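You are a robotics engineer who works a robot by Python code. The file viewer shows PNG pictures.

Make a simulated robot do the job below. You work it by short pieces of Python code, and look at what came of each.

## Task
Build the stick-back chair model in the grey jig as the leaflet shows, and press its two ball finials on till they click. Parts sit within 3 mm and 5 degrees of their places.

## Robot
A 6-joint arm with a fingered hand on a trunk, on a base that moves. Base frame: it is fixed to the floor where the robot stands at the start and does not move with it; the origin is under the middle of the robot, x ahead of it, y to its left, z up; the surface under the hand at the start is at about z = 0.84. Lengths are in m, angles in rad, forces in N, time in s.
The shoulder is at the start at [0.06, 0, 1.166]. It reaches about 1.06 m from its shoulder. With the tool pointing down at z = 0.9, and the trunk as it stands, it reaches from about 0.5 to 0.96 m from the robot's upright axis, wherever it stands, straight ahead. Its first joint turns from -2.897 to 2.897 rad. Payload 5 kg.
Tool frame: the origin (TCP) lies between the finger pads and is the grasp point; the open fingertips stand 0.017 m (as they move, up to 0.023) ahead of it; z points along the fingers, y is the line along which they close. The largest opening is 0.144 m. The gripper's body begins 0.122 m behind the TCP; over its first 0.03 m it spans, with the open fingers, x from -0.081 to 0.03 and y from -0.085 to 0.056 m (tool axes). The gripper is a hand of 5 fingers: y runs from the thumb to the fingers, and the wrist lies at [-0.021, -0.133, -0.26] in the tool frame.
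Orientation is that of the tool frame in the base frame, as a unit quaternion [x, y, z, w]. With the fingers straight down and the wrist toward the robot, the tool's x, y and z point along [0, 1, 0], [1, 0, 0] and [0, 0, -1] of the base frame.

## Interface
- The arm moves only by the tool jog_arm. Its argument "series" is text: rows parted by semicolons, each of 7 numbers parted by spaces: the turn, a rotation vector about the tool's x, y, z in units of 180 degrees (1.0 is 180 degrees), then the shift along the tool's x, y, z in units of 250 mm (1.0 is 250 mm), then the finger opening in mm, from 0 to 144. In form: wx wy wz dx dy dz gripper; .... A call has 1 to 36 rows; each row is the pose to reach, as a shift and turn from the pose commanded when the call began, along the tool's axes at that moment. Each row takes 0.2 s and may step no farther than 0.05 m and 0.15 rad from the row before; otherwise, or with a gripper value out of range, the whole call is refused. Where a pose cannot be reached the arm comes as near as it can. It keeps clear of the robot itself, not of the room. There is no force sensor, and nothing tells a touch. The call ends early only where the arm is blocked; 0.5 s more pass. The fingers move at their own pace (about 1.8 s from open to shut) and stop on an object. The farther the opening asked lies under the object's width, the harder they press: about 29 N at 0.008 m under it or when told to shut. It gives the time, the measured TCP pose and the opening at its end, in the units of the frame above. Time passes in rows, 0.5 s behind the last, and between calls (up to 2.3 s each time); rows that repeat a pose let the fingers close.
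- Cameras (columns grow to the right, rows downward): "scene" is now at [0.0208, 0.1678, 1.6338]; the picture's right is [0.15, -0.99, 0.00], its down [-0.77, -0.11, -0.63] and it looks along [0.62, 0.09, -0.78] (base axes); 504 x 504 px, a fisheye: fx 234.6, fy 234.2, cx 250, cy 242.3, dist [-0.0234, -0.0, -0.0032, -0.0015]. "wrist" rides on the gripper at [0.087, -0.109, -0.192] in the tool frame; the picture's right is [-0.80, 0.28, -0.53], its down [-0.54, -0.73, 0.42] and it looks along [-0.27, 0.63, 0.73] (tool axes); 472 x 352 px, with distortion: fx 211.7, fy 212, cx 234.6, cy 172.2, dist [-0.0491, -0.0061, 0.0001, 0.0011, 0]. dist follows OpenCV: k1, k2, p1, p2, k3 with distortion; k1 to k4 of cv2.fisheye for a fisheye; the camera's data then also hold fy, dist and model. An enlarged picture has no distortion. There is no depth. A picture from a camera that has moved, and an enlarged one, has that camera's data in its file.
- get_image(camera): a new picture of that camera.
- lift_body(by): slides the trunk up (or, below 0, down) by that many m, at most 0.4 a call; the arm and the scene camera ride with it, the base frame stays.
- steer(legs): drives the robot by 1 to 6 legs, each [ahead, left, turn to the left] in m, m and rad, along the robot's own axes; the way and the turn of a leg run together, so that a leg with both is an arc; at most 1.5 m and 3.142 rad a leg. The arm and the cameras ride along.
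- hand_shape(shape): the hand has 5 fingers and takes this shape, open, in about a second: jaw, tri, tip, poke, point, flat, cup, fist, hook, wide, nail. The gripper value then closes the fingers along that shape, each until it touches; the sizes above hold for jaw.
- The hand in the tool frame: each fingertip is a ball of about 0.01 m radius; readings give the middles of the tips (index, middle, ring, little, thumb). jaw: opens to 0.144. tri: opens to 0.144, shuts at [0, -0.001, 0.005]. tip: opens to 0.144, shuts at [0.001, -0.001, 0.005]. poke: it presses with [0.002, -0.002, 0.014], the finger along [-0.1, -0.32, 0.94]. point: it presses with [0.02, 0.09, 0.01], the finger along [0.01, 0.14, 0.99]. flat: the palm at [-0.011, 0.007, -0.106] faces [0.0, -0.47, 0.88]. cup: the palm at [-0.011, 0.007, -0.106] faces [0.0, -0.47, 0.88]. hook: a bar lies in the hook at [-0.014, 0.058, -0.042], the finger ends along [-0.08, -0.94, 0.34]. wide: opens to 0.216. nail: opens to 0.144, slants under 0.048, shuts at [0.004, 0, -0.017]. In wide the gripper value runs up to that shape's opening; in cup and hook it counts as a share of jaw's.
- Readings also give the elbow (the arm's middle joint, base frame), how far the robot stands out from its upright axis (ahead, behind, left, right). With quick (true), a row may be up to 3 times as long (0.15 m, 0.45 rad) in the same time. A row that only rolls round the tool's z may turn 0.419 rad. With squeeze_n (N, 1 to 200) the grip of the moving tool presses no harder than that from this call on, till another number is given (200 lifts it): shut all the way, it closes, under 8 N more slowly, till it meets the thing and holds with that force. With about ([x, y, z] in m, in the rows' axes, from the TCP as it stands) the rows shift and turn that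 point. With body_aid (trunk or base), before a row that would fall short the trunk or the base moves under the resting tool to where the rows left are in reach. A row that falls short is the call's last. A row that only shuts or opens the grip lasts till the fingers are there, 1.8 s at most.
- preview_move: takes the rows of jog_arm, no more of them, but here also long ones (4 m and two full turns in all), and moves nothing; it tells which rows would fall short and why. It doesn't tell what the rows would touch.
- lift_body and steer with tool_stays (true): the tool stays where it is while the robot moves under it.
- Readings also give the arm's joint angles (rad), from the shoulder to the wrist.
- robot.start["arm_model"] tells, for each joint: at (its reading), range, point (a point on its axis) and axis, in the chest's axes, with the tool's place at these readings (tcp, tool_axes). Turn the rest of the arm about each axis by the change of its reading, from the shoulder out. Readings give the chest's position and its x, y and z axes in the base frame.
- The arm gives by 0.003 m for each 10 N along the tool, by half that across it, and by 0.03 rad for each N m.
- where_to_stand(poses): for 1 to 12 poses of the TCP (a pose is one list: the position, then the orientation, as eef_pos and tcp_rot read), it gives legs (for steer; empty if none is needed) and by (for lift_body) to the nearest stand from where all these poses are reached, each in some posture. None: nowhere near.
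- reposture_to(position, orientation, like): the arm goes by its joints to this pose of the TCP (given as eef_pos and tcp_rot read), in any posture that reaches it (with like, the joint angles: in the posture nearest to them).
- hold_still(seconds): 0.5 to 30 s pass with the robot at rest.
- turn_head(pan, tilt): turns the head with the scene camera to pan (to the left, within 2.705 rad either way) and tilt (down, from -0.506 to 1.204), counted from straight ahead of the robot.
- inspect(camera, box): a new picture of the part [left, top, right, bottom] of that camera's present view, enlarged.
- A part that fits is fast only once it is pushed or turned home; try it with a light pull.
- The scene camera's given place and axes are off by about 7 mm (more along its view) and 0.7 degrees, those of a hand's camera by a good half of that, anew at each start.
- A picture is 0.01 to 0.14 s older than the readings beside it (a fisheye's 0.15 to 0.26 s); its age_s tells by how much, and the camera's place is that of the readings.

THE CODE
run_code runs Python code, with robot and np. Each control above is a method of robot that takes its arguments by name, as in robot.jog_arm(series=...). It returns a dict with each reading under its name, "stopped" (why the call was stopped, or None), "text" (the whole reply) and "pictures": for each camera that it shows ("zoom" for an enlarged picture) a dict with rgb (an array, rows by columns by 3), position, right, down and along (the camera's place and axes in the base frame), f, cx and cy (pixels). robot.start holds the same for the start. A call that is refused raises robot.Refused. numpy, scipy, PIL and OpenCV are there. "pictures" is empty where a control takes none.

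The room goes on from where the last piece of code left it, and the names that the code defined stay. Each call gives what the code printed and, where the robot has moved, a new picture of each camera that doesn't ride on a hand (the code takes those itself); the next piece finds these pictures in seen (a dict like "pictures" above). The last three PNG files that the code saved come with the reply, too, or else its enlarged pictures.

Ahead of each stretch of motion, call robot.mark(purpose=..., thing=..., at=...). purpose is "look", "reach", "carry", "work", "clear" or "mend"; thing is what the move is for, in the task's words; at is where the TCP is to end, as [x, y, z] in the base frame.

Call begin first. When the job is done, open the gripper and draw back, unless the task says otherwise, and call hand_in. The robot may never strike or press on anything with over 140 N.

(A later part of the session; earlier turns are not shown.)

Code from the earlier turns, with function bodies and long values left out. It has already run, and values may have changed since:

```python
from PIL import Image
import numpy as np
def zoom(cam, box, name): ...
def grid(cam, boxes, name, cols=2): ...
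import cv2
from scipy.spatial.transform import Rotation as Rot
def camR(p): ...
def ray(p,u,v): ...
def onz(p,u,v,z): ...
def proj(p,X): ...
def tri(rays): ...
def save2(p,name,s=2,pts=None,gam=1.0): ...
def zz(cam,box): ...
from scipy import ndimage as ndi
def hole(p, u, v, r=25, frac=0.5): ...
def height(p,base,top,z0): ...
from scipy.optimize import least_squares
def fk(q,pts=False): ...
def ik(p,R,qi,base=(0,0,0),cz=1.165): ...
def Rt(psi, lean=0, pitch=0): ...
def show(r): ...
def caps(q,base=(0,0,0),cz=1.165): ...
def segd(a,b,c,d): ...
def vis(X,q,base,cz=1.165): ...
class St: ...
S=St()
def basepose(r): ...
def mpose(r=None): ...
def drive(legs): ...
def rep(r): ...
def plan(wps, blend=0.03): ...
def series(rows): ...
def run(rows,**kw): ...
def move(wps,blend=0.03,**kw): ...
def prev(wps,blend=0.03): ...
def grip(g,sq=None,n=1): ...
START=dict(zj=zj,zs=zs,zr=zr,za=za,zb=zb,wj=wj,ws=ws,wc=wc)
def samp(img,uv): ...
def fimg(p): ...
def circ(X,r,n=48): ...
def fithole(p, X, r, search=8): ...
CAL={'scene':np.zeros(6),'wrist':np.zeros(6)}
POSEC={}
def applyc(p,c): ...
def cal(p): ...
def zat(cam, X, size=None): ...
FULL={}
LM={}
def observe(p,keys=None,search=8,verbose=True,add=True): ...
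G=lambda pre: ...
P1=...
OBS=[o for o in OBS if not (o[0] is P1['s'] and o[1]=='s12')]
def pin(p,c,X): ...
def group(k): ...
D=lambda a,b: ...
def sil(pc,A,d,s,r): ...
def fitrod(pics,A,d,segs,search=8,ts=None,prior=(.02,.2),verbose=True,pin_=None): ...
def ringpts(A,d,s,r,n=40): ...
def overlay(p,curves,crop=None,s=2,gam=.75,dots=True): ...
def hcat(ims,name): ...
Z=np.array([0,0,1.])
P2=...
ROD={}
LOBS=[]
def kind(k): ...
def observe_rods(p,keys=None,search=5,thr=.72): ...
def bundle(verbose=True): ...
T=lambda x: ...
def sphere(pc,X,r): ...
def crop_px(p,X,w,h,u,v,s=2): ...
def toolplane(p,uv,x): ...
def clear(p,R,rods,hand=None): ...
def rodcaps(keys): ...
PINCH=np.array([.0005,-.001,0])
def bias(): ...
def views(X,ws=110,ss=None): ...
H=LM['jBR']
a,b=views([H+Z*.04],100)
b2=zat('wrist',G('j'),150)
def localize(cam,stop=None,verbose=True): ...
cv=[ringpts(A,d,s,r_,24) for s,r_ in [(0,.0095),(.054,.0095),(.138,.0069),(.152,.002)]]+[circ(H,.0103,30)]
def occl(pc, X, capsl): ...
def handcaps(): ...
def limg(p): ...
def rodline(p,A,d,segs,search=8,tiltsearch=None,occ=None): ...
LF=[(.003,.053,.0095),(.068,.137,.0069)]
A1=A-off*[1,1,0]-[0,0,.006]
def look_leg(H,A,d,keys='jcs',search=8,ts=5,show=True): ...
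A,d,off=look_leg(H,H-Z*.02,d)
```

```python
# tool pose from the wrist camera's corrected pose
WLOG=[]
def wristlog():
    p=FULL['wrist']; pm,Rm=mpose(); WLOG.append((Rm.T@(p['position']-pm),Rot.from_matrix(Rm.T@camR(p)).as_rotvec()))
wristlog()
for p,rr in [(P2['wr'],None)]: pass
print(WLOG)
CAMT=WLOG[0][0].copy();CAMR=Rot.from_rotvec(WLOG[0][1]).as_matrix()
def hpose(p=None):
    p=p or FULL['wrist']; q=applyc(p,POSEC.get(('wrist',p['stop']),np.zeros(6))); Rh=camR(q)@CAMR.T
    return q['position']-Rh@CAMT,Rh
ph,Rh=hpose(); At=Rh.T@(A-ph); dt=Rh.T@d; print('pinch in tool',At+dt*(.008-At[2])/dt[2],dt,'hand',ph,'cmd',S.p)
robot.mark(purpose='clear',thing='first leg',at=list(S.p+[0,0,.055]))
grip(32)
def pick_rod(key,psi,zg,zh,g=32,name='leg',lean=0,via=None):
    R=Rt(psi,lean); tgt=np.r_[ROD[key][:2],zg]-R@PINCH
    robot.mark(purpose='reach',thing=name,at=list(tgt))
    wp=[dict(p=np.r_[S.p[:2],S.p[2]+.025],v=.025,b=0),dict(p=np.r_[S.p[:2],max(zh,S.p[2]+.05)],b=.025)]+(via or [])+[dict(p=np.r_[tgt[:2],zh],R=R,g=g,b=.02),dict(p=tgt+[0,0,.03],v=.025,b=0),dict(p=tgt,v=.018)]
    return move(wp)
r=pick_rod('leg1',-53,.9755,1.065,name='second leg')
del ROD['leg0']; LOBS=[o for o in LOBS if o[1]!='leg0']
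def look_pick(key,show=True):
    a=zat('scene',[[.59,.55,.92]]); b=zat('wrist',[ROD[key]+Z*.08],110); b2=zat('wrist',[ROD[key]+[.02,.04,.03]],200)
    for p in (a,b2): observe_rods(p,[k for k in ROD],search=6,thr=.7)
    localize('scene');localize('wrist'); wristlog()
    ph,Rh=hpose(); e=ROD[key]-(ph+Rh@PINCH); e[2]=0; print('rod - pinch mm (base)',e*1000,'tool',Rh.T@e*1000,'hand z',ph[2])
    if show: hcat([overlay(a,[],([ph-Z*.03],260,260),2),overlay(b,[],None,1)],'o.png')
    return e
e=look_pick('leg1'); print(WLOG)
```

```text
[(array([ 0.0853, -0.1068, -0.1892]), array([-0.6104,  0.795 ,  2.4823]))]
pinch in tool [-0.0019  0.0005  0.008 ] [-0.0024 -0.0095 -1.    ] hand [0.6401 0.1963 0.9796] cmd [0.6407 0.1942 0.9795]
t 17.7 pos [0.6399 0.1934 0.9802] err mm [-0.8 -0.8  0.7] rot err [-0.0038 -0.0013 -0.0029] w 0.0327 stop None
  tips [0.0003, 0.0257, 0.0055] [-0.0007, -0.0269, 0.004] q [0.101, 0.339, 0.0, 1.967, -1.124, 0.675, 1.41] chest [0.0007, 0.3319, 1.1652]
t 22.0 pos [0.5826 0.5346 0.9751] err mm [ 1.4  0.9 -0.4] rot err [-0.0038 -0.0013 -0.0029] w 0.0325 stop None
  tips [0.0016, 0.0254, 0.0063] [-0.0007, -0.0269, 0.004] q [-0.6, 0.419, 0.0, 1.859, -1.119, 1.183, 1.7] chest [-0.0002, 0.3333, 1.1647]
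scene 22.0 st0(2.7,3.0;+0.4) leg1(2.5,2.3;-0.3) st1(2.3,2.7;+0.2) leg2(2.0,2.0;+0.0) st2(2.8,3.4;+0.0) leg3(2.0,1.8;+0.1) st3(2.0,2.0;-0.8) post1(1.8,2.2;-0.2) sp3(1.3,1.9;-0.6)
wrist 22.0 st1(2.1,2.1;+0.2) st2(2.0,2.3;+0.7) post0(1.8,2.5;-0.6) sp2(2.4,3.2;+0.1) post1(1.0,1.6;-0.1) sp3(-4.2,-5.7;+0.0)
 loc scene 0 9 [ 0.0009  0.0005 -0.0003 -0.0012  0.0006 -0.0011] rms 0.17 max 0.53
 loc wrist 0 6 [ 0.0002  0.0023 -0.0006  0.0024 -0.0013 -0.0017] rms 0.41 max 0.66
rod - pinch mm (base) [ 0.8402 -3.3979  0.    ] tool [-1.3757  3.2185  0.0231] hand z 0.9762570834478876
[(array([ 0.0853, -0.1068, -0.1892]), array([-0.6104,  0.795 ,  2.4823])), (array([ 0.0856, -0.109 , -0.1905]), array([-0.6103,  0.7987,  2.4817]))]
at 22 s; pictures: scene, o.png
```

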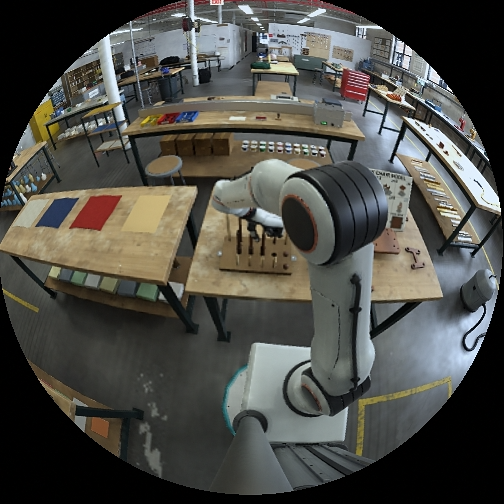

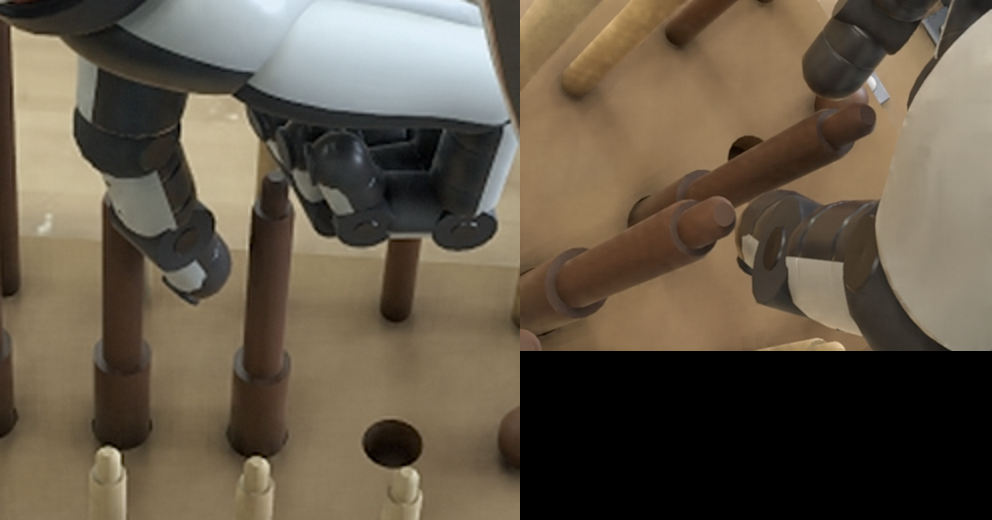

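```python
CAMT=np.array([.087,-.109,-.192]); PINCH=np.array([.0003,-.0016,0])
def take(key,sq=12):
    global LOBS
    r=grip(0,sq=sq); ROD.pop(key); LOBS=[o for o in LOBS if o[1]!=key]; return r
def carry_leg(hk,name):
    H=LM[hk]; tgt=np.r_[H[:2],1.0045]-S.R@PINCH
    robot.mark(purpose='carry',thing=name,at=[H[0],H[1],0.98])
    p0=S.p.copy()
    return move([dict(p=p0+[0,0,.022],v=.012,b=0),dict(p=p0+[0,0,.075],v=.03,b=.025)]+VIA+[dict(p=tgt+[0,0,.04],b=.025),dict(p=tgt,v=.014)])
VIA=[]
take('leg1'); carry_leg('jFR','second leg'); H=LM['jFR']
LF=[(.003,.054,.0095),(.070,.137,.0069)]
A,d,off=look_leg(H,H+Z*.005,Z,search=10,ts=8)
```

```text
t 23.7 pos [0.5825 0.5346 0.975 ] err mm [ 1.3  0.9 -0.5] rot err [-0.0038 -0.0013 -0.0029] w 0.0109 stop None
  tips [0.0006, 0.0125, 0.0051] [-0.0005, -0.0162, 0.0039] q [-0.6, 0.419, 0.0, 1.859, -1.119, 1.183, 1.7] chest [-0.0002, 0.3333, 1.1647]
t 27.8 pos [0.5696 0.1754 1.0027] err mm [ 1.4  0.9 -1.8] rot err [-0.0013 -0.0025 -0.001 ] w 0.0108 stop None
  tips [0.0006, 0.0125, 0.0051] [-0.0005, -0.0162, 0.0039] q [0.161, 0.134, 0.0, 2.175, -1.115, 0.632, 1.381] chest [-0.001, 0.332, 1.1649]
 loc scene 11 0 [ 0.0014  0.0002 -0.     -0.0004 -0.0001 -0.    ] rms 0.05 max 0.12
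 loc wrist 3 0 [-0.0009  0.0012  0.     -0.0005 -0.001  -0.0003] rms 0.02 max 0.03
rod [0.5677 0.1769 0.8654] tilt deg [-0.   -0.13] res mm [ 0. -0. -0.  0.] [s dD+0.1 in0.96 off1.3,1.1] [w dD+0.7 in0.79 off0.7,0.9]
offset at rim mm [0.2765 1.0265]
at 28 s; pictures: scene, o.png
```

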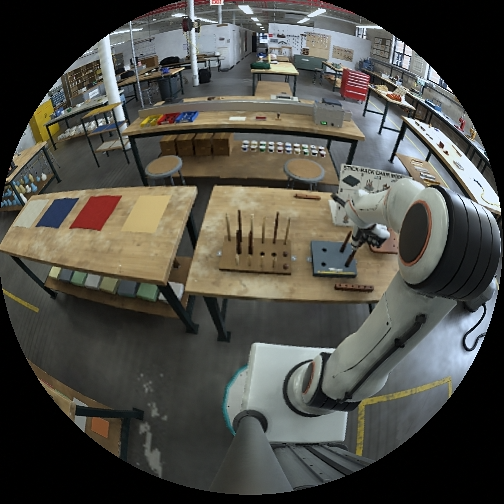

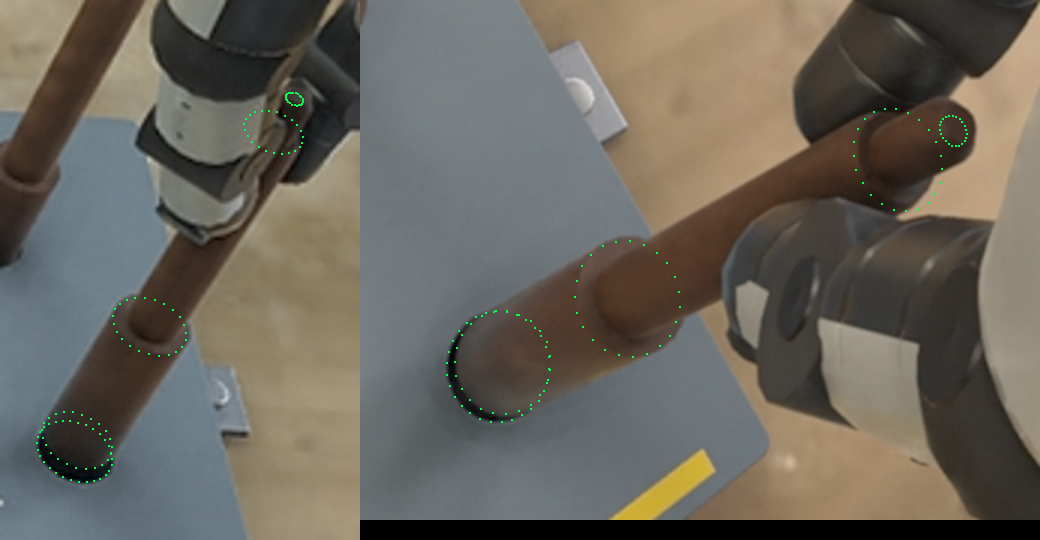

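```python
def insert(off,d1,d2,v=.006):
    return move([dict(p=S.p-off-[0,0,d1],v=.003,b=0),dict(p=S.p-off-[0,0,d2],v=v)])
insert(off,.002,.026)
A,d,off=look_leg(H,H-Z*.02,d)
```

```text
t 29.2 pos [0.5687 0.1743 0.9786] err mm [0.8 0.9 0.1] rot err [-0.0019 -0.0006 -0.001 ] w 0.0108 stop None
  tips [0.0006, 0.0125, 0.0051] [-0.0005, -0.0162, 0.0039] q [0.164, 0.182, 0.0, 2.192, -1.197, 0.588, 1.496] chest [-0.0009, 0.332, 1.1649]
 loc scene 12 0 [ 0.0012  0.0003 -0.0001 -0.0004 -0.0001 -0.0001] rms 0.05 max 0.13
 loc wrist 2 0 [-0.0004  0.0004 -0.0009 -0.0004 -0.001  -0.0003] rms 0.06 max 0.06
rod [0.5672 0.1762 0.8404] tilt deg [-0.05 -0.12] res mm [ 0.  0. -0. -0.] [s dD+0.1 in0.76 off0.1,0.1] [w dD+0.5 in0.53 off-0.6,-1.3]
offset at rim mm [-0.2396  0.1973]
at 29 s; pictures: scene, o.png
```

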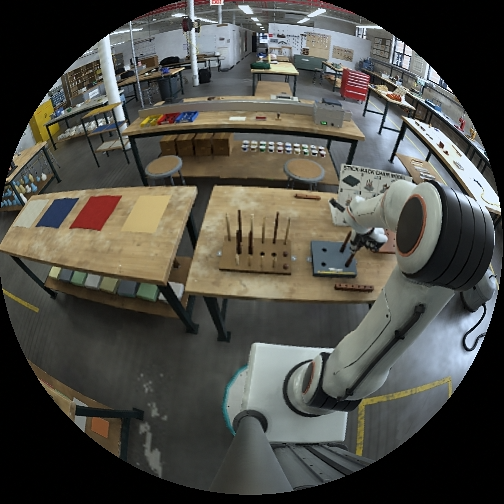

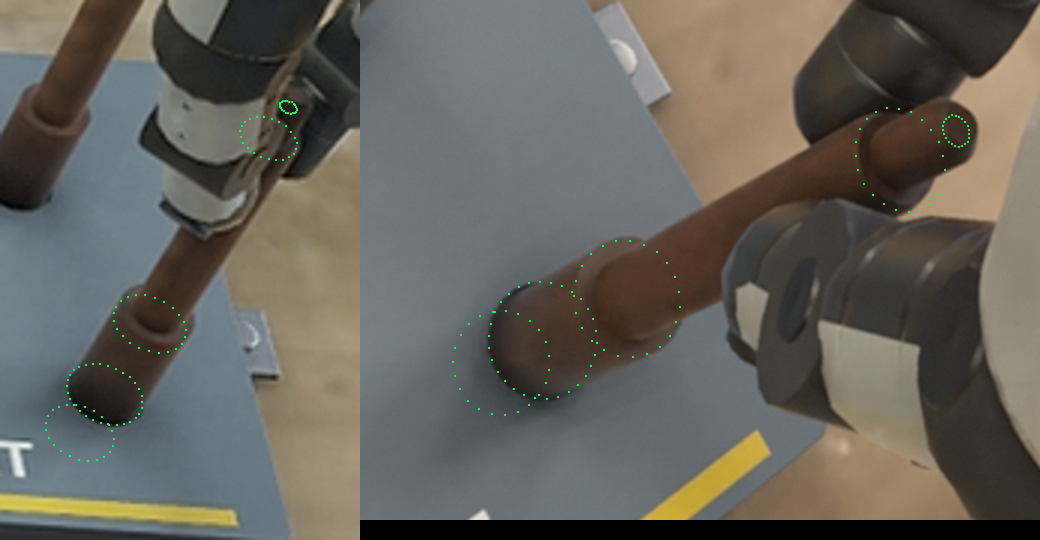

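```python
robot.mark(purpose='clear',thing='second leg',at=list(S.p+[0,0,.055]))
grip(32)
r=pick_rod('leg2',-53,.9755,1.065,name='third leg')
e=look_pick('leg2')
```

```text
t 30.9 pos [0.5686 0.1743 0.9791] err mm [0.7 0.9 0.6] rot err [-0.0013 -0.0025 -0.001 ] w 0.0319 stop None
  tips [0.0003, 0.0255, 0.0065] [0.0006, -0.0272, 0.0032] q [0.164, 0.182, 0.0, 2.192, -1.197, 0.588, 1.496] chest [-0.001, 0.332, 1.1649]
t 35.3 pos [0.5785 0.5808 0.9745] err mm [ 0.2 -0.3 -1. ] rot err [-0.0019 -0.0006 -0.001 ] w 0.0325 stop None
  tips [0.0003, 0.0255, 0.0065] [0.0006, -0.0272, 0.0032] q [-0.672, 0.478, 0.0, 1.766, -1.107, 1.258, 1.695] chest [-0.0004, 0.3329, 1.1654]
scene 35.3 st0(2.5,2.6;+0.3) st1(2.3,2.7;+0.4) leg2(2.0,1.8;-0.0) st2(3.2,3.4;+0.4) leg3(1.8,1.7;+0.1) st3(2.6,2.8;+0.3) sp1(2.4,2.4;-1.0) sp3(1.5,1.6;-0.7)
wrist 35.3 st2(3.1,3.5;+0.6) st3(2.5,2.6;+0.7) sp1(3.3,3.7;+0.9) sp2(3.0,4.0;+0.8) post1(2.2,4.1;-0.2) sp3(-2.2,-3.0;+0.3)
 loc scene 0 8 [ 0.0008  0.0003 -0.0002 -0.0006  0.0007 -0.0021] rms 0.21 max 0.47
 loc wrist 0 6 [ 0.0003  0.0014 -0.0004 -0.0012  0.0016  0.0029] rms 0.99 max 2.72
rod - pinch mm (base) [0.0261 1.0895 0.    ] tool [ 0.6717 -0.8582 -0.008 ] hand z 0.97286174652757
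at 35 s; pictures: scene, o.png
```

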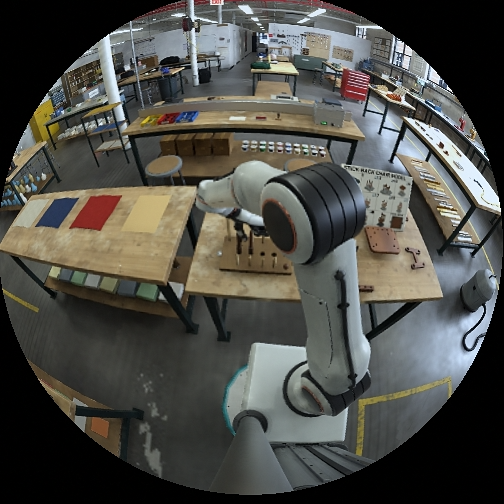

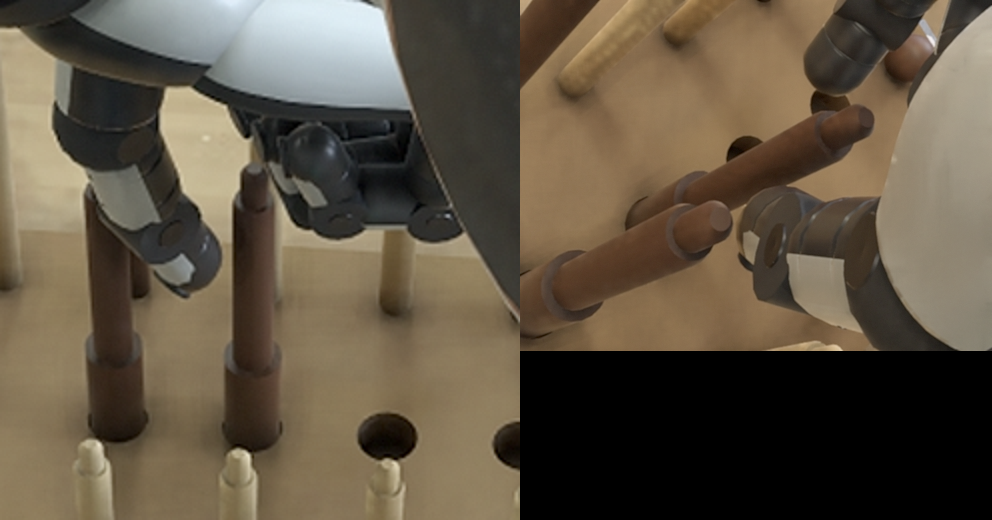

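```python
take('leg2'); VIA=[dict(p=[.595,.42,1.052],b=.05)]; carry_leg('jBL','third leg'); H=LM['jBL']
A,d,off=look_leg(H,H+Z*.005,Z,search=10,ts=8)
```

```text
t 37.0 pos [0.5786 0.5808 0.9744] err mm [ 0.3 -0.3 -1.1] rot err [-0.0038 -0.0013 -0.001 ] w 0.0108 stop None
  tips [0.0019, 0.0124, 0.0054] [0.0001, -0.0167, 0.0041] q [-0.672, 0.478, 0.0, 1.766, -1.108, 1.258, 1.695] chest [-0.0003, 0.3329, 1.1654]
t 40.5 pos [0.6354 0.2709 1.0023] err mm [ 0.4 -0.5 -2.2] rot err [-0.0019 -0.0006 -0.001 ] w 0.0108 stop None
  tips [0.0019, 0.0124, 0.0054] [0.0001, -0.0167, 0.0041] q [-0.059, 0.284, 0.0, 1.974, -1.107, 0.826, 1.428] chest [-0.0004, 0.3332, 1.1656]
 loc scene 2 0 [0.0004 0.     0.     0.     0.0008 0.0001] rms 0.04 max 0.06
 loc wrist 4 0 [-0.      0.0018 -0.0005 -0.001  -0.0005 -0.001 ] rms 0.05 max 0.09
rod [0.6323 0.2762 0.8655] tilt deg [ 0.72 -1.28] res mm [ 0. -0. -0.  0.] [s dD+0.2 in0.96 off3.1,0.3] [w dD+0.9 in0.71 off-5.2,-0.9]
offset at rim mm [-1.9975  3.4301]
at 41 s; pictures: scene, o.png
```

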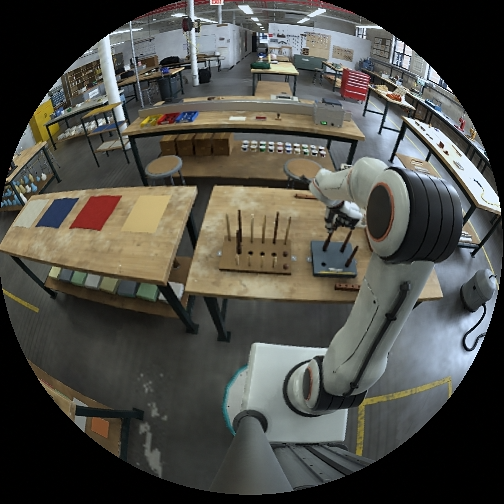

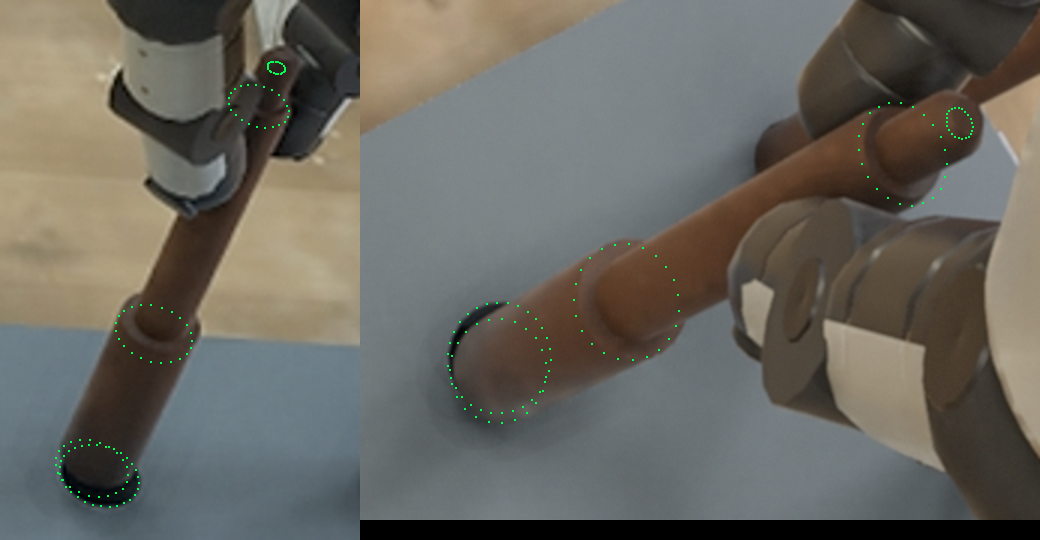

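```python
def aligned(A,d,target,frac=1.):
    # commanded pose that puts rod point A at target with the axis upright
    w=np.cross(d,Z); Q=Rot.from_rotvec(w*frac).as_matrix(); ph,Rh=hpose()
    return S.p+(target-A)+(Q-np.eye(3))@(ph-A),Q@S.R
p,R=aligned(A,d,H+Z*.003)
move([dict(p=p,R=R,v=.004)])
A,d,off=look_leg(H,H+Z*.003,Z,search=6,ts=5)
```

```text
t 41.5 pos [0.6356 0.2716 1.0022] err mm [ 0.4  0.5 -0.4] rot err [-0.0061  0.0031  0.0015] w 0.0108 stop None
  tips [0.0019, 0.0124, 0.0054] [0.0001, -0.0167, 0.0041] q [-0.073, 0.288, 0.0, 1.981, -1.159, 0.833, 1.473] chest [-0.0004, 0.3333, 1.1656]
 loc scene 2 0 [ 0.0004  0.0001  0.     -0.      0.0008  0.0002] rms 0.04 max 0.06
 loc wrist 3 0 [-0.0008  0.0012 -0.0007 -0.0014 -0.0004 -0.    ] rms 0.03 max 0.05
rod [0.6346 0.2736 0.8635] tilt deg [ 0.16 -0.34] res mm [ 0. -0. -0.  0.] [s dD+0.2 in0.99 off1.0,0.2] [w dD+0.6 in0.70 off0.8,2.6]
offset at rim mm [0.2981 0.7383]
at 42 s; pictures: scene, o.png
```

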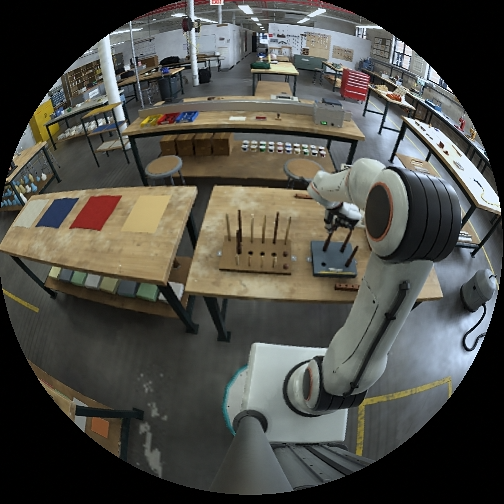

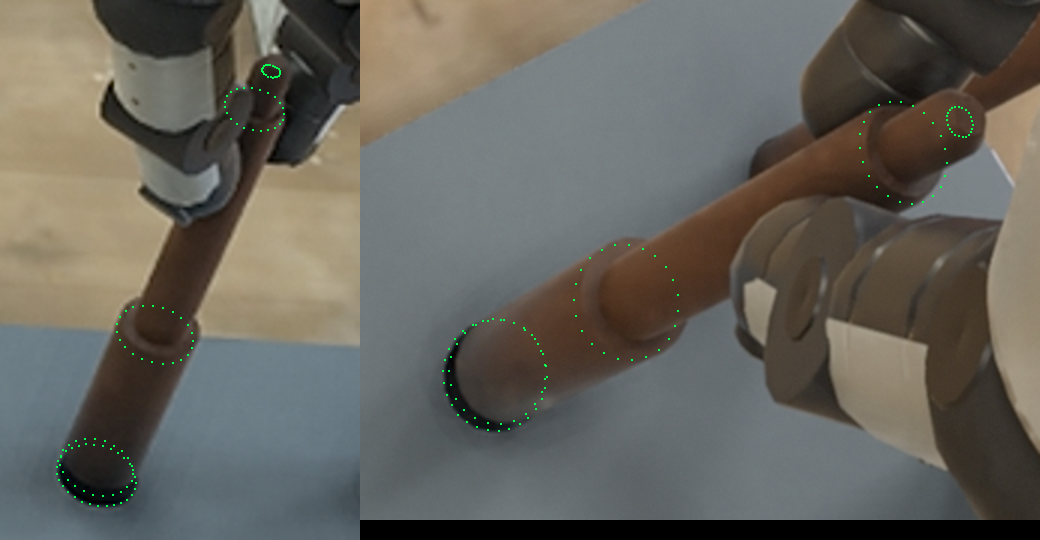

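```python
insert(off,.0015,.0235)
A,d,off=look_leg(H,H-Z*.02,d)
```

```text
t 43.0 pos [0.6353 0.2702 0.9797] err mm [ 0.4 -0.2  0.6] rot err [-0.0048  0.0056 -0.003 ] w 0.0108 stop None
  tips [0.0019, 0.0124, 0.0054] [0.0001, -0.0167, 0.0041] q [-0.068, 0.326, 0.0, 1.995, -1.197, 0.796, 1.548] chest [-0.0004, 0.3332, 1.1656]
 loc scene 2 0 [0.0004 0.     0.0001 0.     0.0008 0.0001] rms 0.04 max 0.06
 loc wrist 2 0 [-0.0001  0.0011 -0.0001 -0.0005 -0.0005 -0.0003] rms 0.03 max 0.04
rod [0.6346 0.2729 0.8405] tilt deg [-0.12 -0.77] res mm [ 0. -0.  0. -0.] [s dD+0.1 in0.80 off0.2,-1.5] [w dD+0.4 in0.54 off0.9,-1.2]
offset at rim mm [ 0.3163 -0.2289]
at 43 s; pictures: scene, o.png
```

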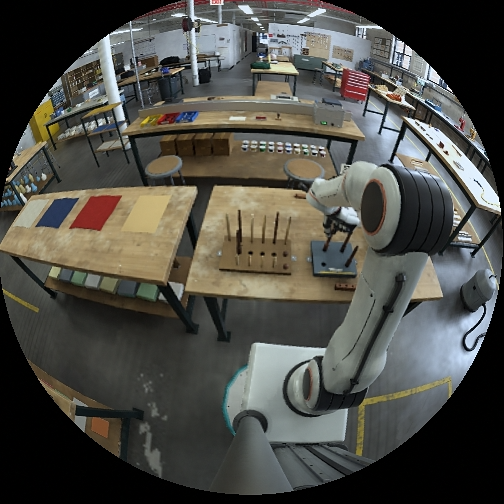

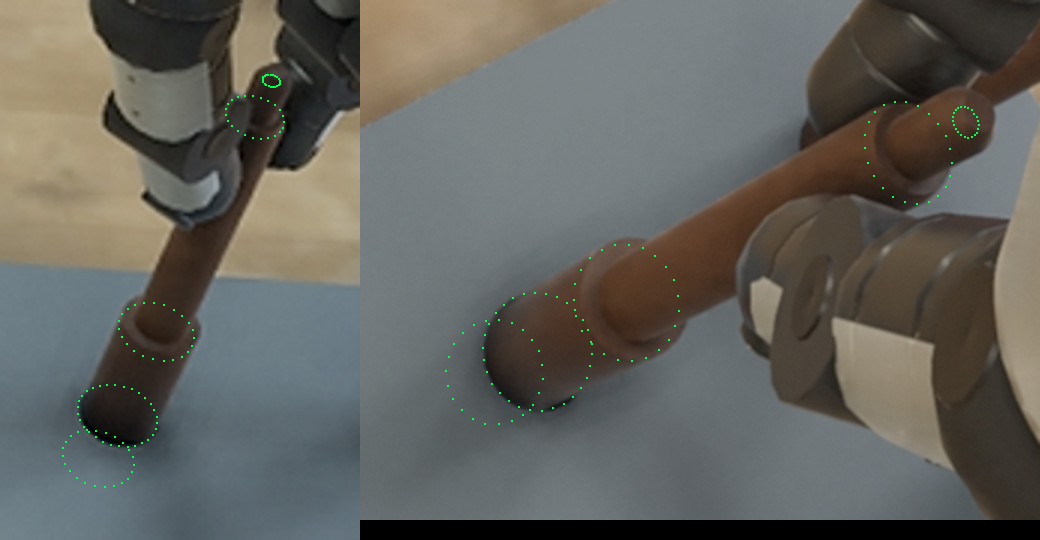

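```python
robot.mark(purpose='clear',thing='third leg',at=list(S.p+[0,0,.055]))
grip(32)
r=pick_rod('leg3',-50,.9755,1.072,name='fourth leg',via=[dict(p=[.59,.44,1.072],b=.05)])
e=look_pick('leg3')
```

```text
t 44.7 pos [0.6354 0.2703 0.9799] err mm [ 0.5 -0.1  0.8] rot err [-0.0061  0.003  -0.0004] w 0.0331 stop None
  tips [0.0006, 0.0258, 0.0061] [-0.0005, -0.0274, 0.0041] q [-0.068, 0.326, 0.0, 1.997, -1.199, 0.796, 1.548] chest [-0.0004, 0.3332, 1.1656]
t 48.4 pos [0.5744 0.6283 0.9748] err mm [-0.4 -0.4 -0.7] rot err [-0.0024 -0.0051  0.0016] w 0.0331 stop None
  tips [0.0006, 0.0258, 0.0061] [-0.0005, -0.0274, 0.0041] q [-0.74, 0.529, 0.0, 1.688, -1.107, 1.293, 1.672] chest [-0.0006, 0.334, 1.1656]
scene 48.4 st1(2.5,2.5;+0.3) st2(3.2,3.3;+0.6) leg3(2.1,1.8;-0.0) st3(2.7,3.0;+0.3)
wrist 48.4 leg3(0.4,0.6;-0.3) st3(-0.0,-0.1;+0.6) sp1(1.3,0.9;+0.6) sp2(2.0,1.5;+0.1) post1(0.4,1.0;-0.3) sp3(-2.4,-4.5;+0.0)
 loc scene 0 4 [ 0.0007 -0.     -0.      0.0001  0.0011 -0.0015] rms 0.21 max 0.35
 loc wrist 0 6 [-0.0001 -0.0001 -0.0001 -0.0011  0.0016  0.0026] rms 0.84 max 2.43
rod - pinch mm (base) [0.3904 0.9828 0.    ] tool [ 0.9288 -0.5055 -0.0043] hand z 0.9746706094226716
at 48 s; pictures: scene, o.png
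```

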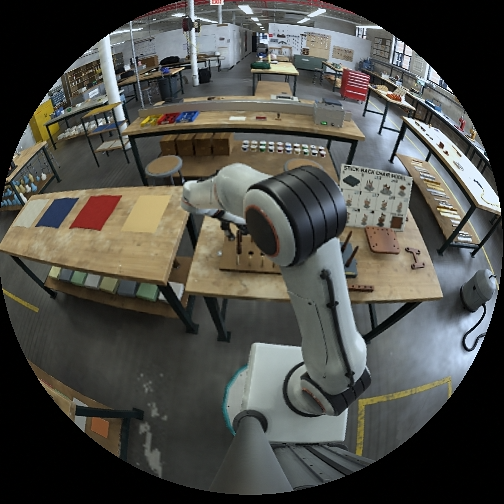

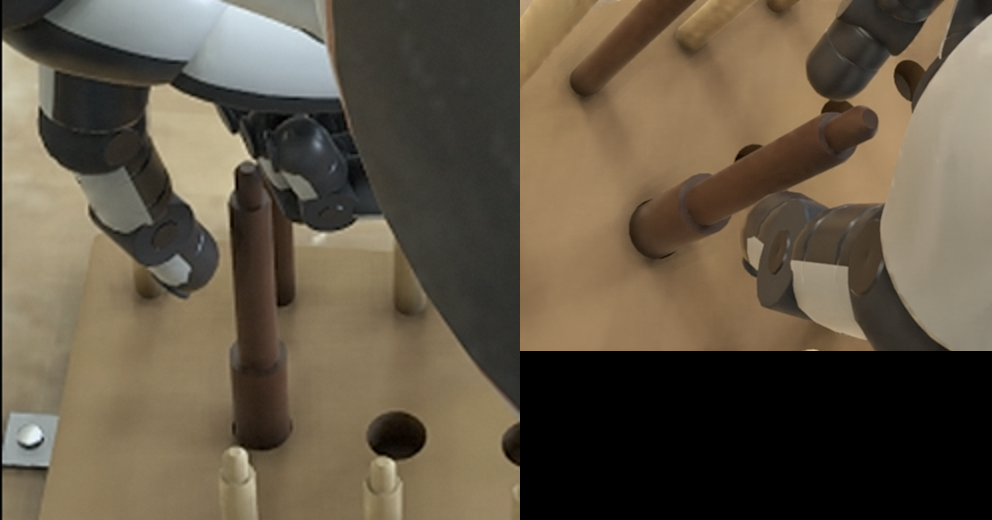

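```python
def fitarc(p,X,r,rods,search=8,pad=.001):
    # rim of a partly hidden hole; rods: list of (A,d,length,radius) that hide it
    pc=cal(p); img=fimg(p).mean(2,keepdims=True); Hh,W=img.shape[:2]
    X3=circ(X,r,72); c=proj(pc,X)[0]; e=proj(pc,X3)
    t=np.roll(e,-1,0)-np.roll(e,1,0); n=np.c_[t[:,1],-t[:,0]]; n/=np.linalg.norm(n,axis=1)[:,None]
    if ((e-c)*n).sum()<0: n=-n
    ok=(e.min(1)>3)&(e[:,0]<W-4)&(e[:,1]<Hh-4)
    for A,d,L,rr in rods:
        hull=cv2.convexHull(np.r_[proj(pc,ringpts(A,d,0,rr+pad)),proj(pc,ringpts(A,d,L,rr+pad))].astype(np.float32))
        ok&=np.array([cv2.pointPolygonTest(hull,(float(u),float(v)),False)<0 for u,v in e])
    if ok.sum()<16: return None
    e,n=e[ok],n[ok]
    g=np.arange(-search,search+.1,.5);D=np.array(np.meshgrid(g,g)).reshape(2,-1).T
    a=samp(img,e[None]+D[:,None]+1.5*n)[...,0];b=samp(img,e[None]+D[:,None]-1.5*n)[...,0]
    sc=np.clip((a-b)/(a+b+10),-.3,.3).mean(1); d=D[np.argmax(sc)].copy(); s=np.arange(-2.5,2.51,.25)
    dr=-.35 if p['cam']=='wrist' else 0
    for it in range(3):
        pr=samp(img,(e+d+dr*n)[:,None]+s[None,:,None]*n[:,None])[...,0]; gr=np.gradient(pr,axis=1)
        k=gr.argmax(1); mx=gr.max(1); ww=np.clip(gr-.6*mx[:,None],0,None)*(np.abs(s[None]-s[k][:,None])<1.6); off=(ww*s).sum(1)/(ww.sum(1)+1e-9)
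        w=np.clip(mx/np.median(mx+1e-9),0,1); ww=w.copy()
        for _ in range(4):
            x=np.linalg.lstsq(n*ww[:,None],off*ww,rcond=None)[0]; res=off-n@x; ww=w/np.sqrt(1+(res/.3)**2)
        d+=x
    return dict(uv=c+d,d=d,q=float(sc.max()),rms=float(np.sqrt(np.mean(res**2))),n=int(ok.sum()))
take('leg3'); VIA=[]; carry_leg('jFL','fourth leg'); H=LM['jFL']
def look_leg2(hk,A,d,search=8,ts=6):
    H=LM[hk]; a,b=views([H+Z*.05],110); b2=zat('wrist',G('c')); a2=zat('scene',G('c'))
    for p in (a,a2,b2): observe(p,[k for k in LM if k[0] in 'cs'],search=10)
    localize('scene');localize('wrist')
    A,d,ms=fitrod([a,b],A,d,LF,search=search,ts=ts)
    for p in (a,b):
        h=fitarc(p,H,.0103,[(A,d,.056,.0095)],5,.0003); print(h)
        if h and h['q']>.15 and h['rms']<.5: OBS.append((p,hk,h['uv']))
    localize('scene');localize('wrist')
    A,d,ms=fitrod([a,b],A,d,LF,search=4,ts=3)
    off=A+d*(H[2]-A[2])/d[2]-H; print('offset at rim mm',off[:2]*1000)
    cv=[ringpts(A,d,s,r_,24) for s,r_ in [(0,.0095),(.056,.0095),(.140,.0069),(.153,.002)]]+[circ(H,.0103,30)]
    hcat([overlay(a,cv,([A,A+.15*d],120,180),3),overlay(b,cv,([A+.0*d,A+.14*d],340,260),2)],'o.png')
    return A,d,off*[1,1,0]
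A,d,off=look_leg2('jFL',H+Z*.005,Z,10,8)
```

```text
t 50.1 pos [0.5745 0.6283 0.9749] err mm [-0.3 -0.4 -0.6] rot err [-0.0031 -0.0032 -0.0002] w 0.0069 stop None
  tips [0.0024, 0.01, 0.0057] [0.0009, -0.0184, 0.0038] q [-0.74, 0.529, 0.0, 1.688, -1.107, 1.293, 1.672] chest [-0.0005, 0.334, 1.1656]
t 54.0 pos [0.56   0.2772 1.0028] err mm [-0.7 -0.7 -1.7] rot err [-0.0007  0.0019 -0.0002] w 0.0076 stop None
  tips [0.0024, 0.01, 0.0057] [0.0009, -0.0184, 0.0038] q [-0.073, 0.094, 0.0, 2.222, -1.147, 0.756, 1.489] chest [-0.0015, 0.3334, 1.1668]
scene 54.0 c0(-1.7,-0.5;8.7) c1(-1.7,-0.6;8.6) c2(-1.7,-0.6;8.7) c3(-1.6,-0.7;8.7) c4(-1.7,-0.6;8.7)
scene 54.0 s10(-1.0,-0.4;9.4) s12(-1.0,-0.4;8.2) c0(-1.4,-0.4;8.5) c1(-1.4,-0.5;8.6) c2(-1.3,-0.4;8.6) c3(-1.2,-0.5;8.6) c4(-1.2,-0.5;8.6) c5(-1.2,-0.4;8.6)
wrist 54.0 c0(3.6,-3.1;8.6)
 loc scene 13 0 [ 0.0011  0.0002  0.0002 -0.0004  0.     -0.0003] rms 0.07 max 0.13
 loc wrist 1 0 [-0.0009  0.0007 -0.0002 -0.0007 -0.0007  0.0004] rms 0.01 max 0.01
rod [0.5544 0.285  0.8654] tilt deg [ 2.27 -1.96] res mm [ 0. -0. -0.  0.] [s dD+0.3 in0.88 off4.3,1.5] [w dD+1.4 in0.61 off-13.3,-0.1]
{'uv': array([209.6835, 282.5993]), 'd': array([-0.1637,  0.1838]), 'q': 0.29587796330451965, 'rms': 0.16252398459623915, 'n': 23}
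{'uv': array([190.7609, 197.168 ]), 'd': array([-0.885 , -0.7314]), 'q': 0.30000001192092896, 'rms': 0.1839317975696642, 'n': 26}
 loc scene 14 0 [ 0.0013  0.0003  0.0002 -0.0002 -0.0001 -0.0001] rms 0.07 max 0.13
 loc wrist 2 0 [-0.0008  0.0015  0.0009 -0.0001 -0.0011  0.0002] rms 0.09 max 0.1
rod [0.5539 0.2852 0.8654] tilt deg [ 2.37 -2.07] res mm [ 0. -0. -0.  0.] [s dD+0.1 in0.90 off0.0,-0.2] [w dD+0.7 in0.77 off-1.1,-0.8]
offset at rim mm [-6.1501  6.1243]
at 54 s; pictures: scene, o.png
```

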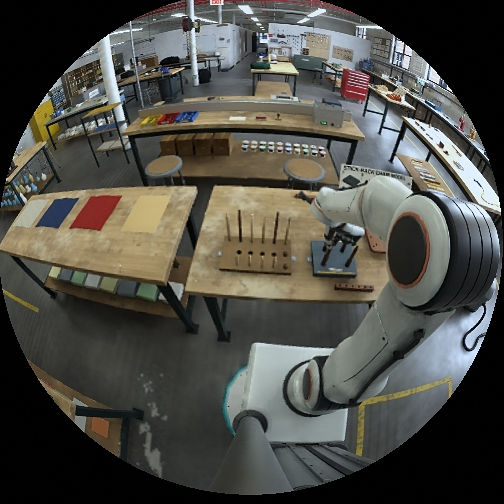

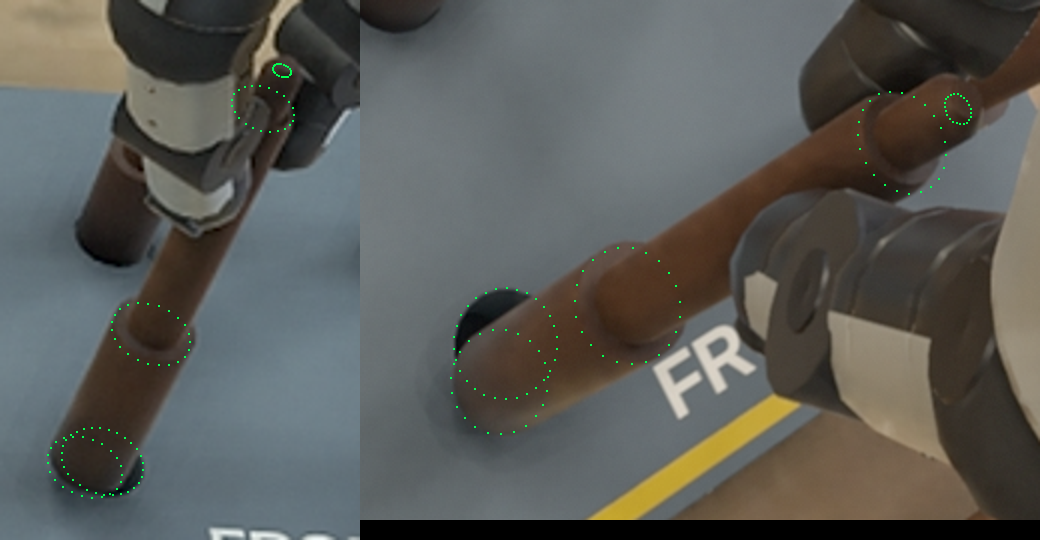

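```python
p,R=aligned(A,d,H+Z*.004)
move([dict(p=p,R=R,v=.006)])
A,d,off=look_leg2('jFL',H+Z*.004,Z,7,6)
```

```text
t 55.1 pos [0.5598 0.2768 1.0023] err mm [-1.2 -0.1 -1.5] rot err [-0.0038 -0.0009  0.0004] w 0.0076 stop None
  tips [0.0024, 0.01, 0.0057] [0.0009, -0.0184, 0.0038] q [-0.099, 0.086, 0.0, 2.26, -1.271, 0.756, 1.63] chest [-0.0016, 0.3334, 1.1668]
scene 55.1 c0(-1.8,-0.5;8.7) c1(-1.8,-0.5;8.6) c2(-1.7,-0.5;8.7) c3(-1.7,-0.5;8.7) c4(-1.7,-0.5;8.7)
scene 55.1 s10(-1.1,-0.3;9.4) s12(-1.1,-0.4;8.2) c0(-1.4,-0.4;8.6) c1(-1.4,-0.4;8.6) c2(-1.4,-0.4;8.6) c3(-1.3,-0.4;8.6) c4(-1.3,-0.4;8.6) c5(-1.3,-0.3;8.6)
wrist 55.1 c0(3.6,-5.2;8.6) c1(3.3,-5.1;8.6)
 loc scene 13 0 [ 0.0011  0.0002  0.0002 -0.0004  0.     -0.0005] rms 0.06 max 0.13
 loc wrist 2 0 [-0.0009  0.0011 -0.0003 -0.0012 -0.0005  0.0006] rms 0.05 max 0.06
rod [0.5599 0.2804 0.8644] tilt deg [-0.19  0.07] res mm [ 0.  0. -0. -0.] [s dD+0.2 in0.89 off1.4,1.6] [w dD+0.7 in0.80 off0.3,-1.2]
{'uv': array([209.7436, 282.6122]), 'd': array([-0.173 ,  0.2424]), 'q': 0.29649603366851807, 'rms': 0.1305919405425241, 'n': 41}
{'uv': array([189.8981, 200.9813]), 'd': array([-0.4004,  0.0159]), 'q': 0.26227447390556335, 'rms': 0.5167670016346155, 'n': 41}
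 loc scene 14 0 [ 0.0014  0.0003  0.0002 -0.0001 -0.0001 -0.0002] rms 0.07 max 0.17
 loc wrist 2 0 [-0.0009  0.0011 -0.0003 -0.0012 -0.0005  0.0006] rms 0.05 max 0.06
rod [0.5599 0.2804 0.8644] tilt deg [-0.2   0.03] res mm [ 0. -0. -0.  0.] [s dD+0.2 in0.90 off-0.0,-0.1] [w dD+0.6 in0.81 off-0.0,-0.0]
offset at rim mm [0.044  1.1165]
at 55 s; pictures: scene, o.png
```

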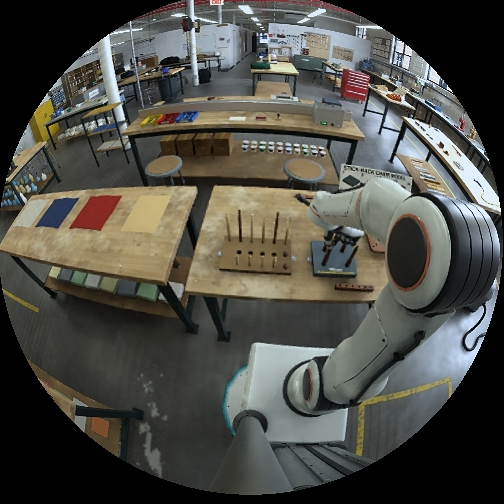

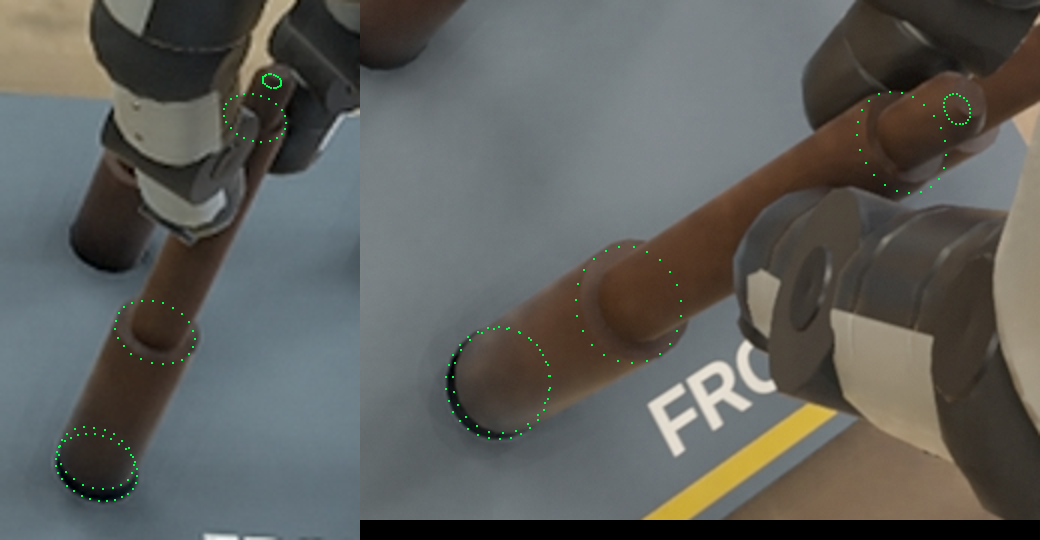

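```python
insert(off*.9,.0015,.0245)
a,b=views([H+Z*.05],110)
cv=[ringpts(H-Z*.02,Z,s,r_,24) for s,r_ in [(.056,.0095),(.140,.0069),(.153,.002)]]+[circ(H,.0103,30)]
hcat([overlay(a,cv,([H,H+.13*Z],200,200),3),overlay(b,cv,([H,H+.12*Z],340,260),2)],'o.png')
```

```text
t 56.4 pos [0.5615 0.2759 0.9793] err mm [ 0.6  0.  -0. ] rot err [-0.0026  0.0017  0.0004] w 0.0076 stop None
  tips [0.0024, 0.01, 0.0057] [0.0009, -0.0184, 0.0038] q [-0.096, 0.136, 0.0, 2.274, -1.339, 0.721, 1.733] chest [-0.0015, 0.3334, 1.1668]
at 56 s; pictures: scene, o.png
```

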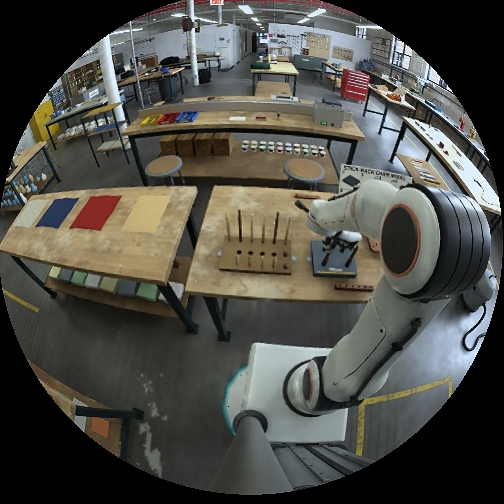

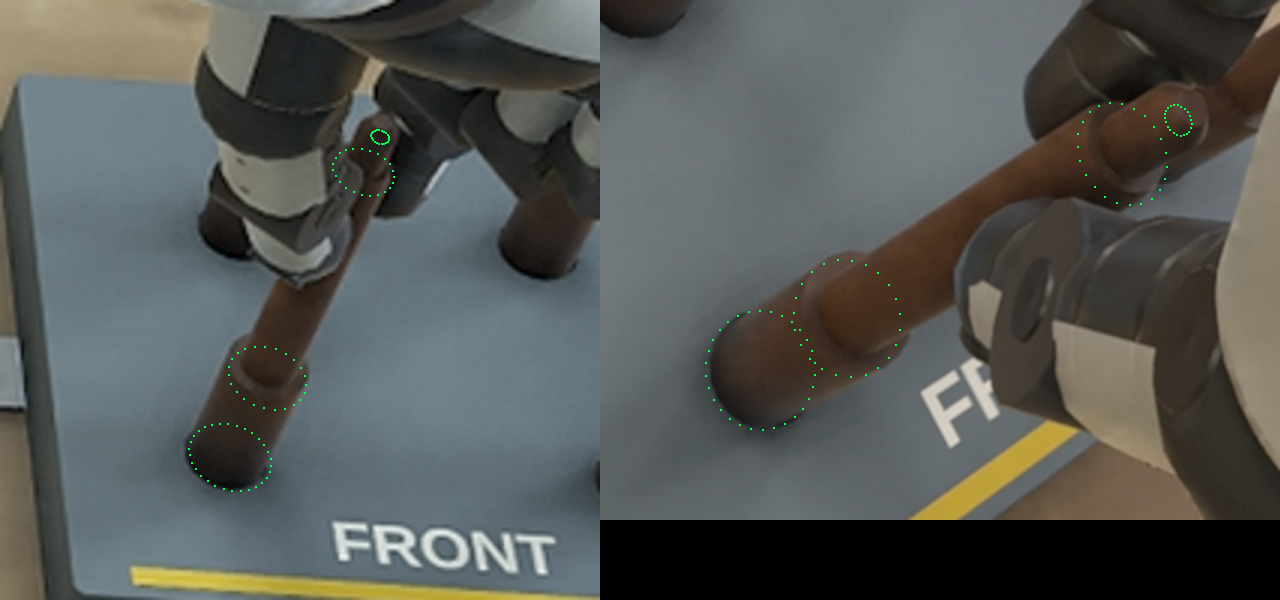

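```python
def ortho(p,X0,half,res=.0005,z=None,ang=0):
    n=int(2*half/res); g=(np.arange(n)-(n-1)/2)*res; c,s=np.cos(np.radians(ang)),np.sin(np.radians(ang))
    a_,b_=np.meshgrid(-g,-g,indexing='ij')
    X=np.stack([X0[0]+a_*c-b_*s,X0[1]+a_*s+b_*c,0*a_+(X0[2] if z is None else z)],-1)
    uv=proj(cal(p),X.reshape(-1,3)).reshape(n,n,2).astype(np.float32)
    return cv2.remap(p['rgb'],uv[...,0],uv[...,1],cv2.INTER_CUBIC)
def ncc(a,b):
    f=lambda x:(lambda y:y-ndi.gaussian_filter(y,6))(ndi.gaussian_filter(x.astype(float).mean(2),1))
    a,b=f(a),f(b); return (a*b).sum()/np.sqrt((a*a).sum()*(b*b).sum())
for X0,pa,pb in [([.62,-.12,0],START['zs'],START['ws']),([.56,.03,0],START['zs'],START['wc']),([.76,.42,0],P1['r'],P1['wr']),([.62,-.12,0],START['zs'],P1['s'])]:
    zs__=np.arange(.828,.845,.0005); sc=[ncc(ortho(pa,X0,.03,z=z),ortho(pb,X0,.03,z=z)) for z in zs__]; print(X0,zs__[np.argmax(sc)].round(4),round(max(sc),2))
Hc=np.mean(G('h'),0); print(Hc,[ (k,LM[k]) for k in LM if k[0]=='h'])
ims=[Image.fromarray(ortho(p,Hc,.08,.00033)) for p in (P1['s'],START['zs'])]
hcat(ims,'o.png')
```

```text
[0.62, -0.12, 0] 0.8335 0.97
[0.56, 0.03, 0] 0.8335 0.94
[0.76, 0.42, 0] 0.835 0.21
[0.62, -0.12, 0] 0.833 0.95
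[ 0.6731 -0.239   0.8448] [('h0', array([ 0.7222, -0.1986,  0.8448])), ('h1', array([ 0.6188, -0.2057,  0.8449])), ('h2', array([ 0.7155, -0.2731,  0.8448])), ('h3', array([ 0.636 , -0.2786,  0.8448]))]
at 56 s; pictures: o.png
```

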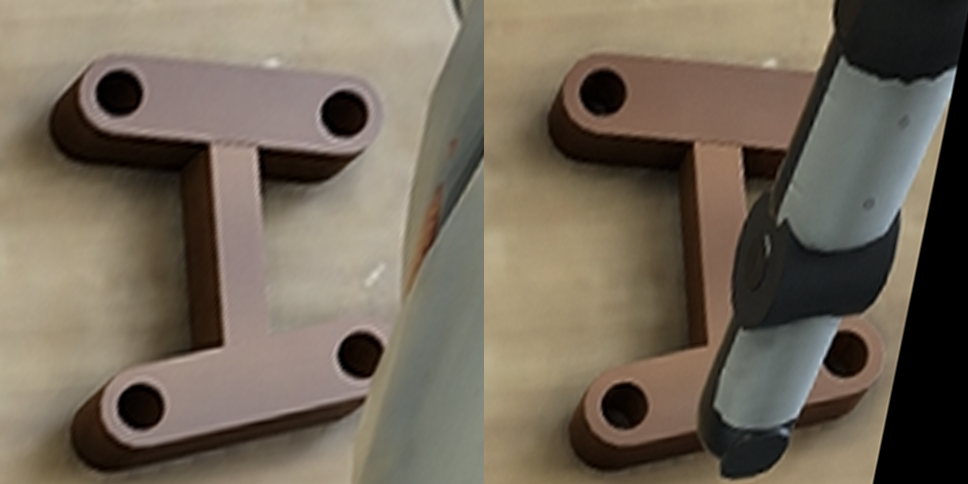

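```python
ZT=.8335
robot.mark(purpose='clear',thing='fourth leg',at=list(S.p+[0,0,.08]))
grip(32)
move([dict(p=S.p+[0,0,.025],v=.025,b=0),dict(p=S.p+[0,0,.085])])
def simrows(rows,verbose=True):
    b,h=basepose(S.last); q=np.array(S.last['joint angles']); mx=0;em=0;Q=[]
    for p,R,g in rows:
        q2,e=ik(p,R,q,(b[0],b[1],h),S.last['chest position'][2]); mx=max(mx,np.abs(q2-q).max()); em=max(em,e); q=q2;Q.append(q)
    Q=np.array(Q); print('rows',len(rows),'max joint step',round(mx,2),'max err',round(em,4),'end',np.round(q,2),'min|j6|',np.abs(Q[:,5]).min().round(2),'j4',Q[:,3].min().round(2),Q[:,3].max().round(2),'j7',Q[:,6].min().round(2),Q[:,6].max().round(2))
PSIH=-2.5; RH=Rt(PSIH)
tgtH=np.r_[Hc[:2],ZT+.0205]+RH@np.array([-.002,0,0])
wp=[dict(p=[.60,.0,1.12],R=Rt(-25),b=.1),dict(p=tgtH+[0,0,.16],R=RH,g=138,b=.06),dict(p=tgtH+[0,0,.035],v=.035)]
simrows(plan(wp)); prev(wp)
PL=dict(j=zat('scene',G('j')),w=zat('wrist',[np.mean(G('j'),0)+Z*.1],200))
save2(PL['j'],'o.png',gam=.8);save2(PL['w'],'o2.png',gam=.8)
```

```text
t 57.9 pos [0.5615 0.2758 0.9795] err mm [ 0.6 -0.1  0.2] rot err [-0.0038 -0.0009  0.0004] w 0.0344 stop None
  tips [0.0003, 0.0265, 0.005] [0.0001, -0.0279, 0.0035] q [-0.096, 0.136, 0.0, 2.274, -1.339, 0.721, 1.733] chest [-0.0016, 0.3334, 1.1668]
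t 59.4 pos [0.5593 0.2761 1.0654] err mm [-1.6  0.2  1.1] rot err [-0.0038 -0.0009  0.0004] w 0.0342 stop None
  tips [-0.0005, 0.0262, 0.0055] [0.0001, -0.0279, 0.0035] q [-0.098, -0.026, 0.0, 2.204, -1.134, 0.864, 1.381] chest [-0.0017, 0.3334, 1.1668]
rows 19 max joint step 0.37 max err 0.0 end [ 0.9   1.35  0.    0.46  0.28  1.12 -1.4 ] min|j6| 0.5 j4 0.43 2.2 j7 -1.4 1.33
19 rows every row is in reach
fingertips at the last pose, as now bent (base frame): [[0.699, -0.242, 0.883], [0.666, -0.252, 0.956], [0.661, -0.275, 0.967], [0.658, -0.292, 0.977], [0.645, -0.239, 0.885]]
at 59 s; pictures: scene, o.png, o2.png
```

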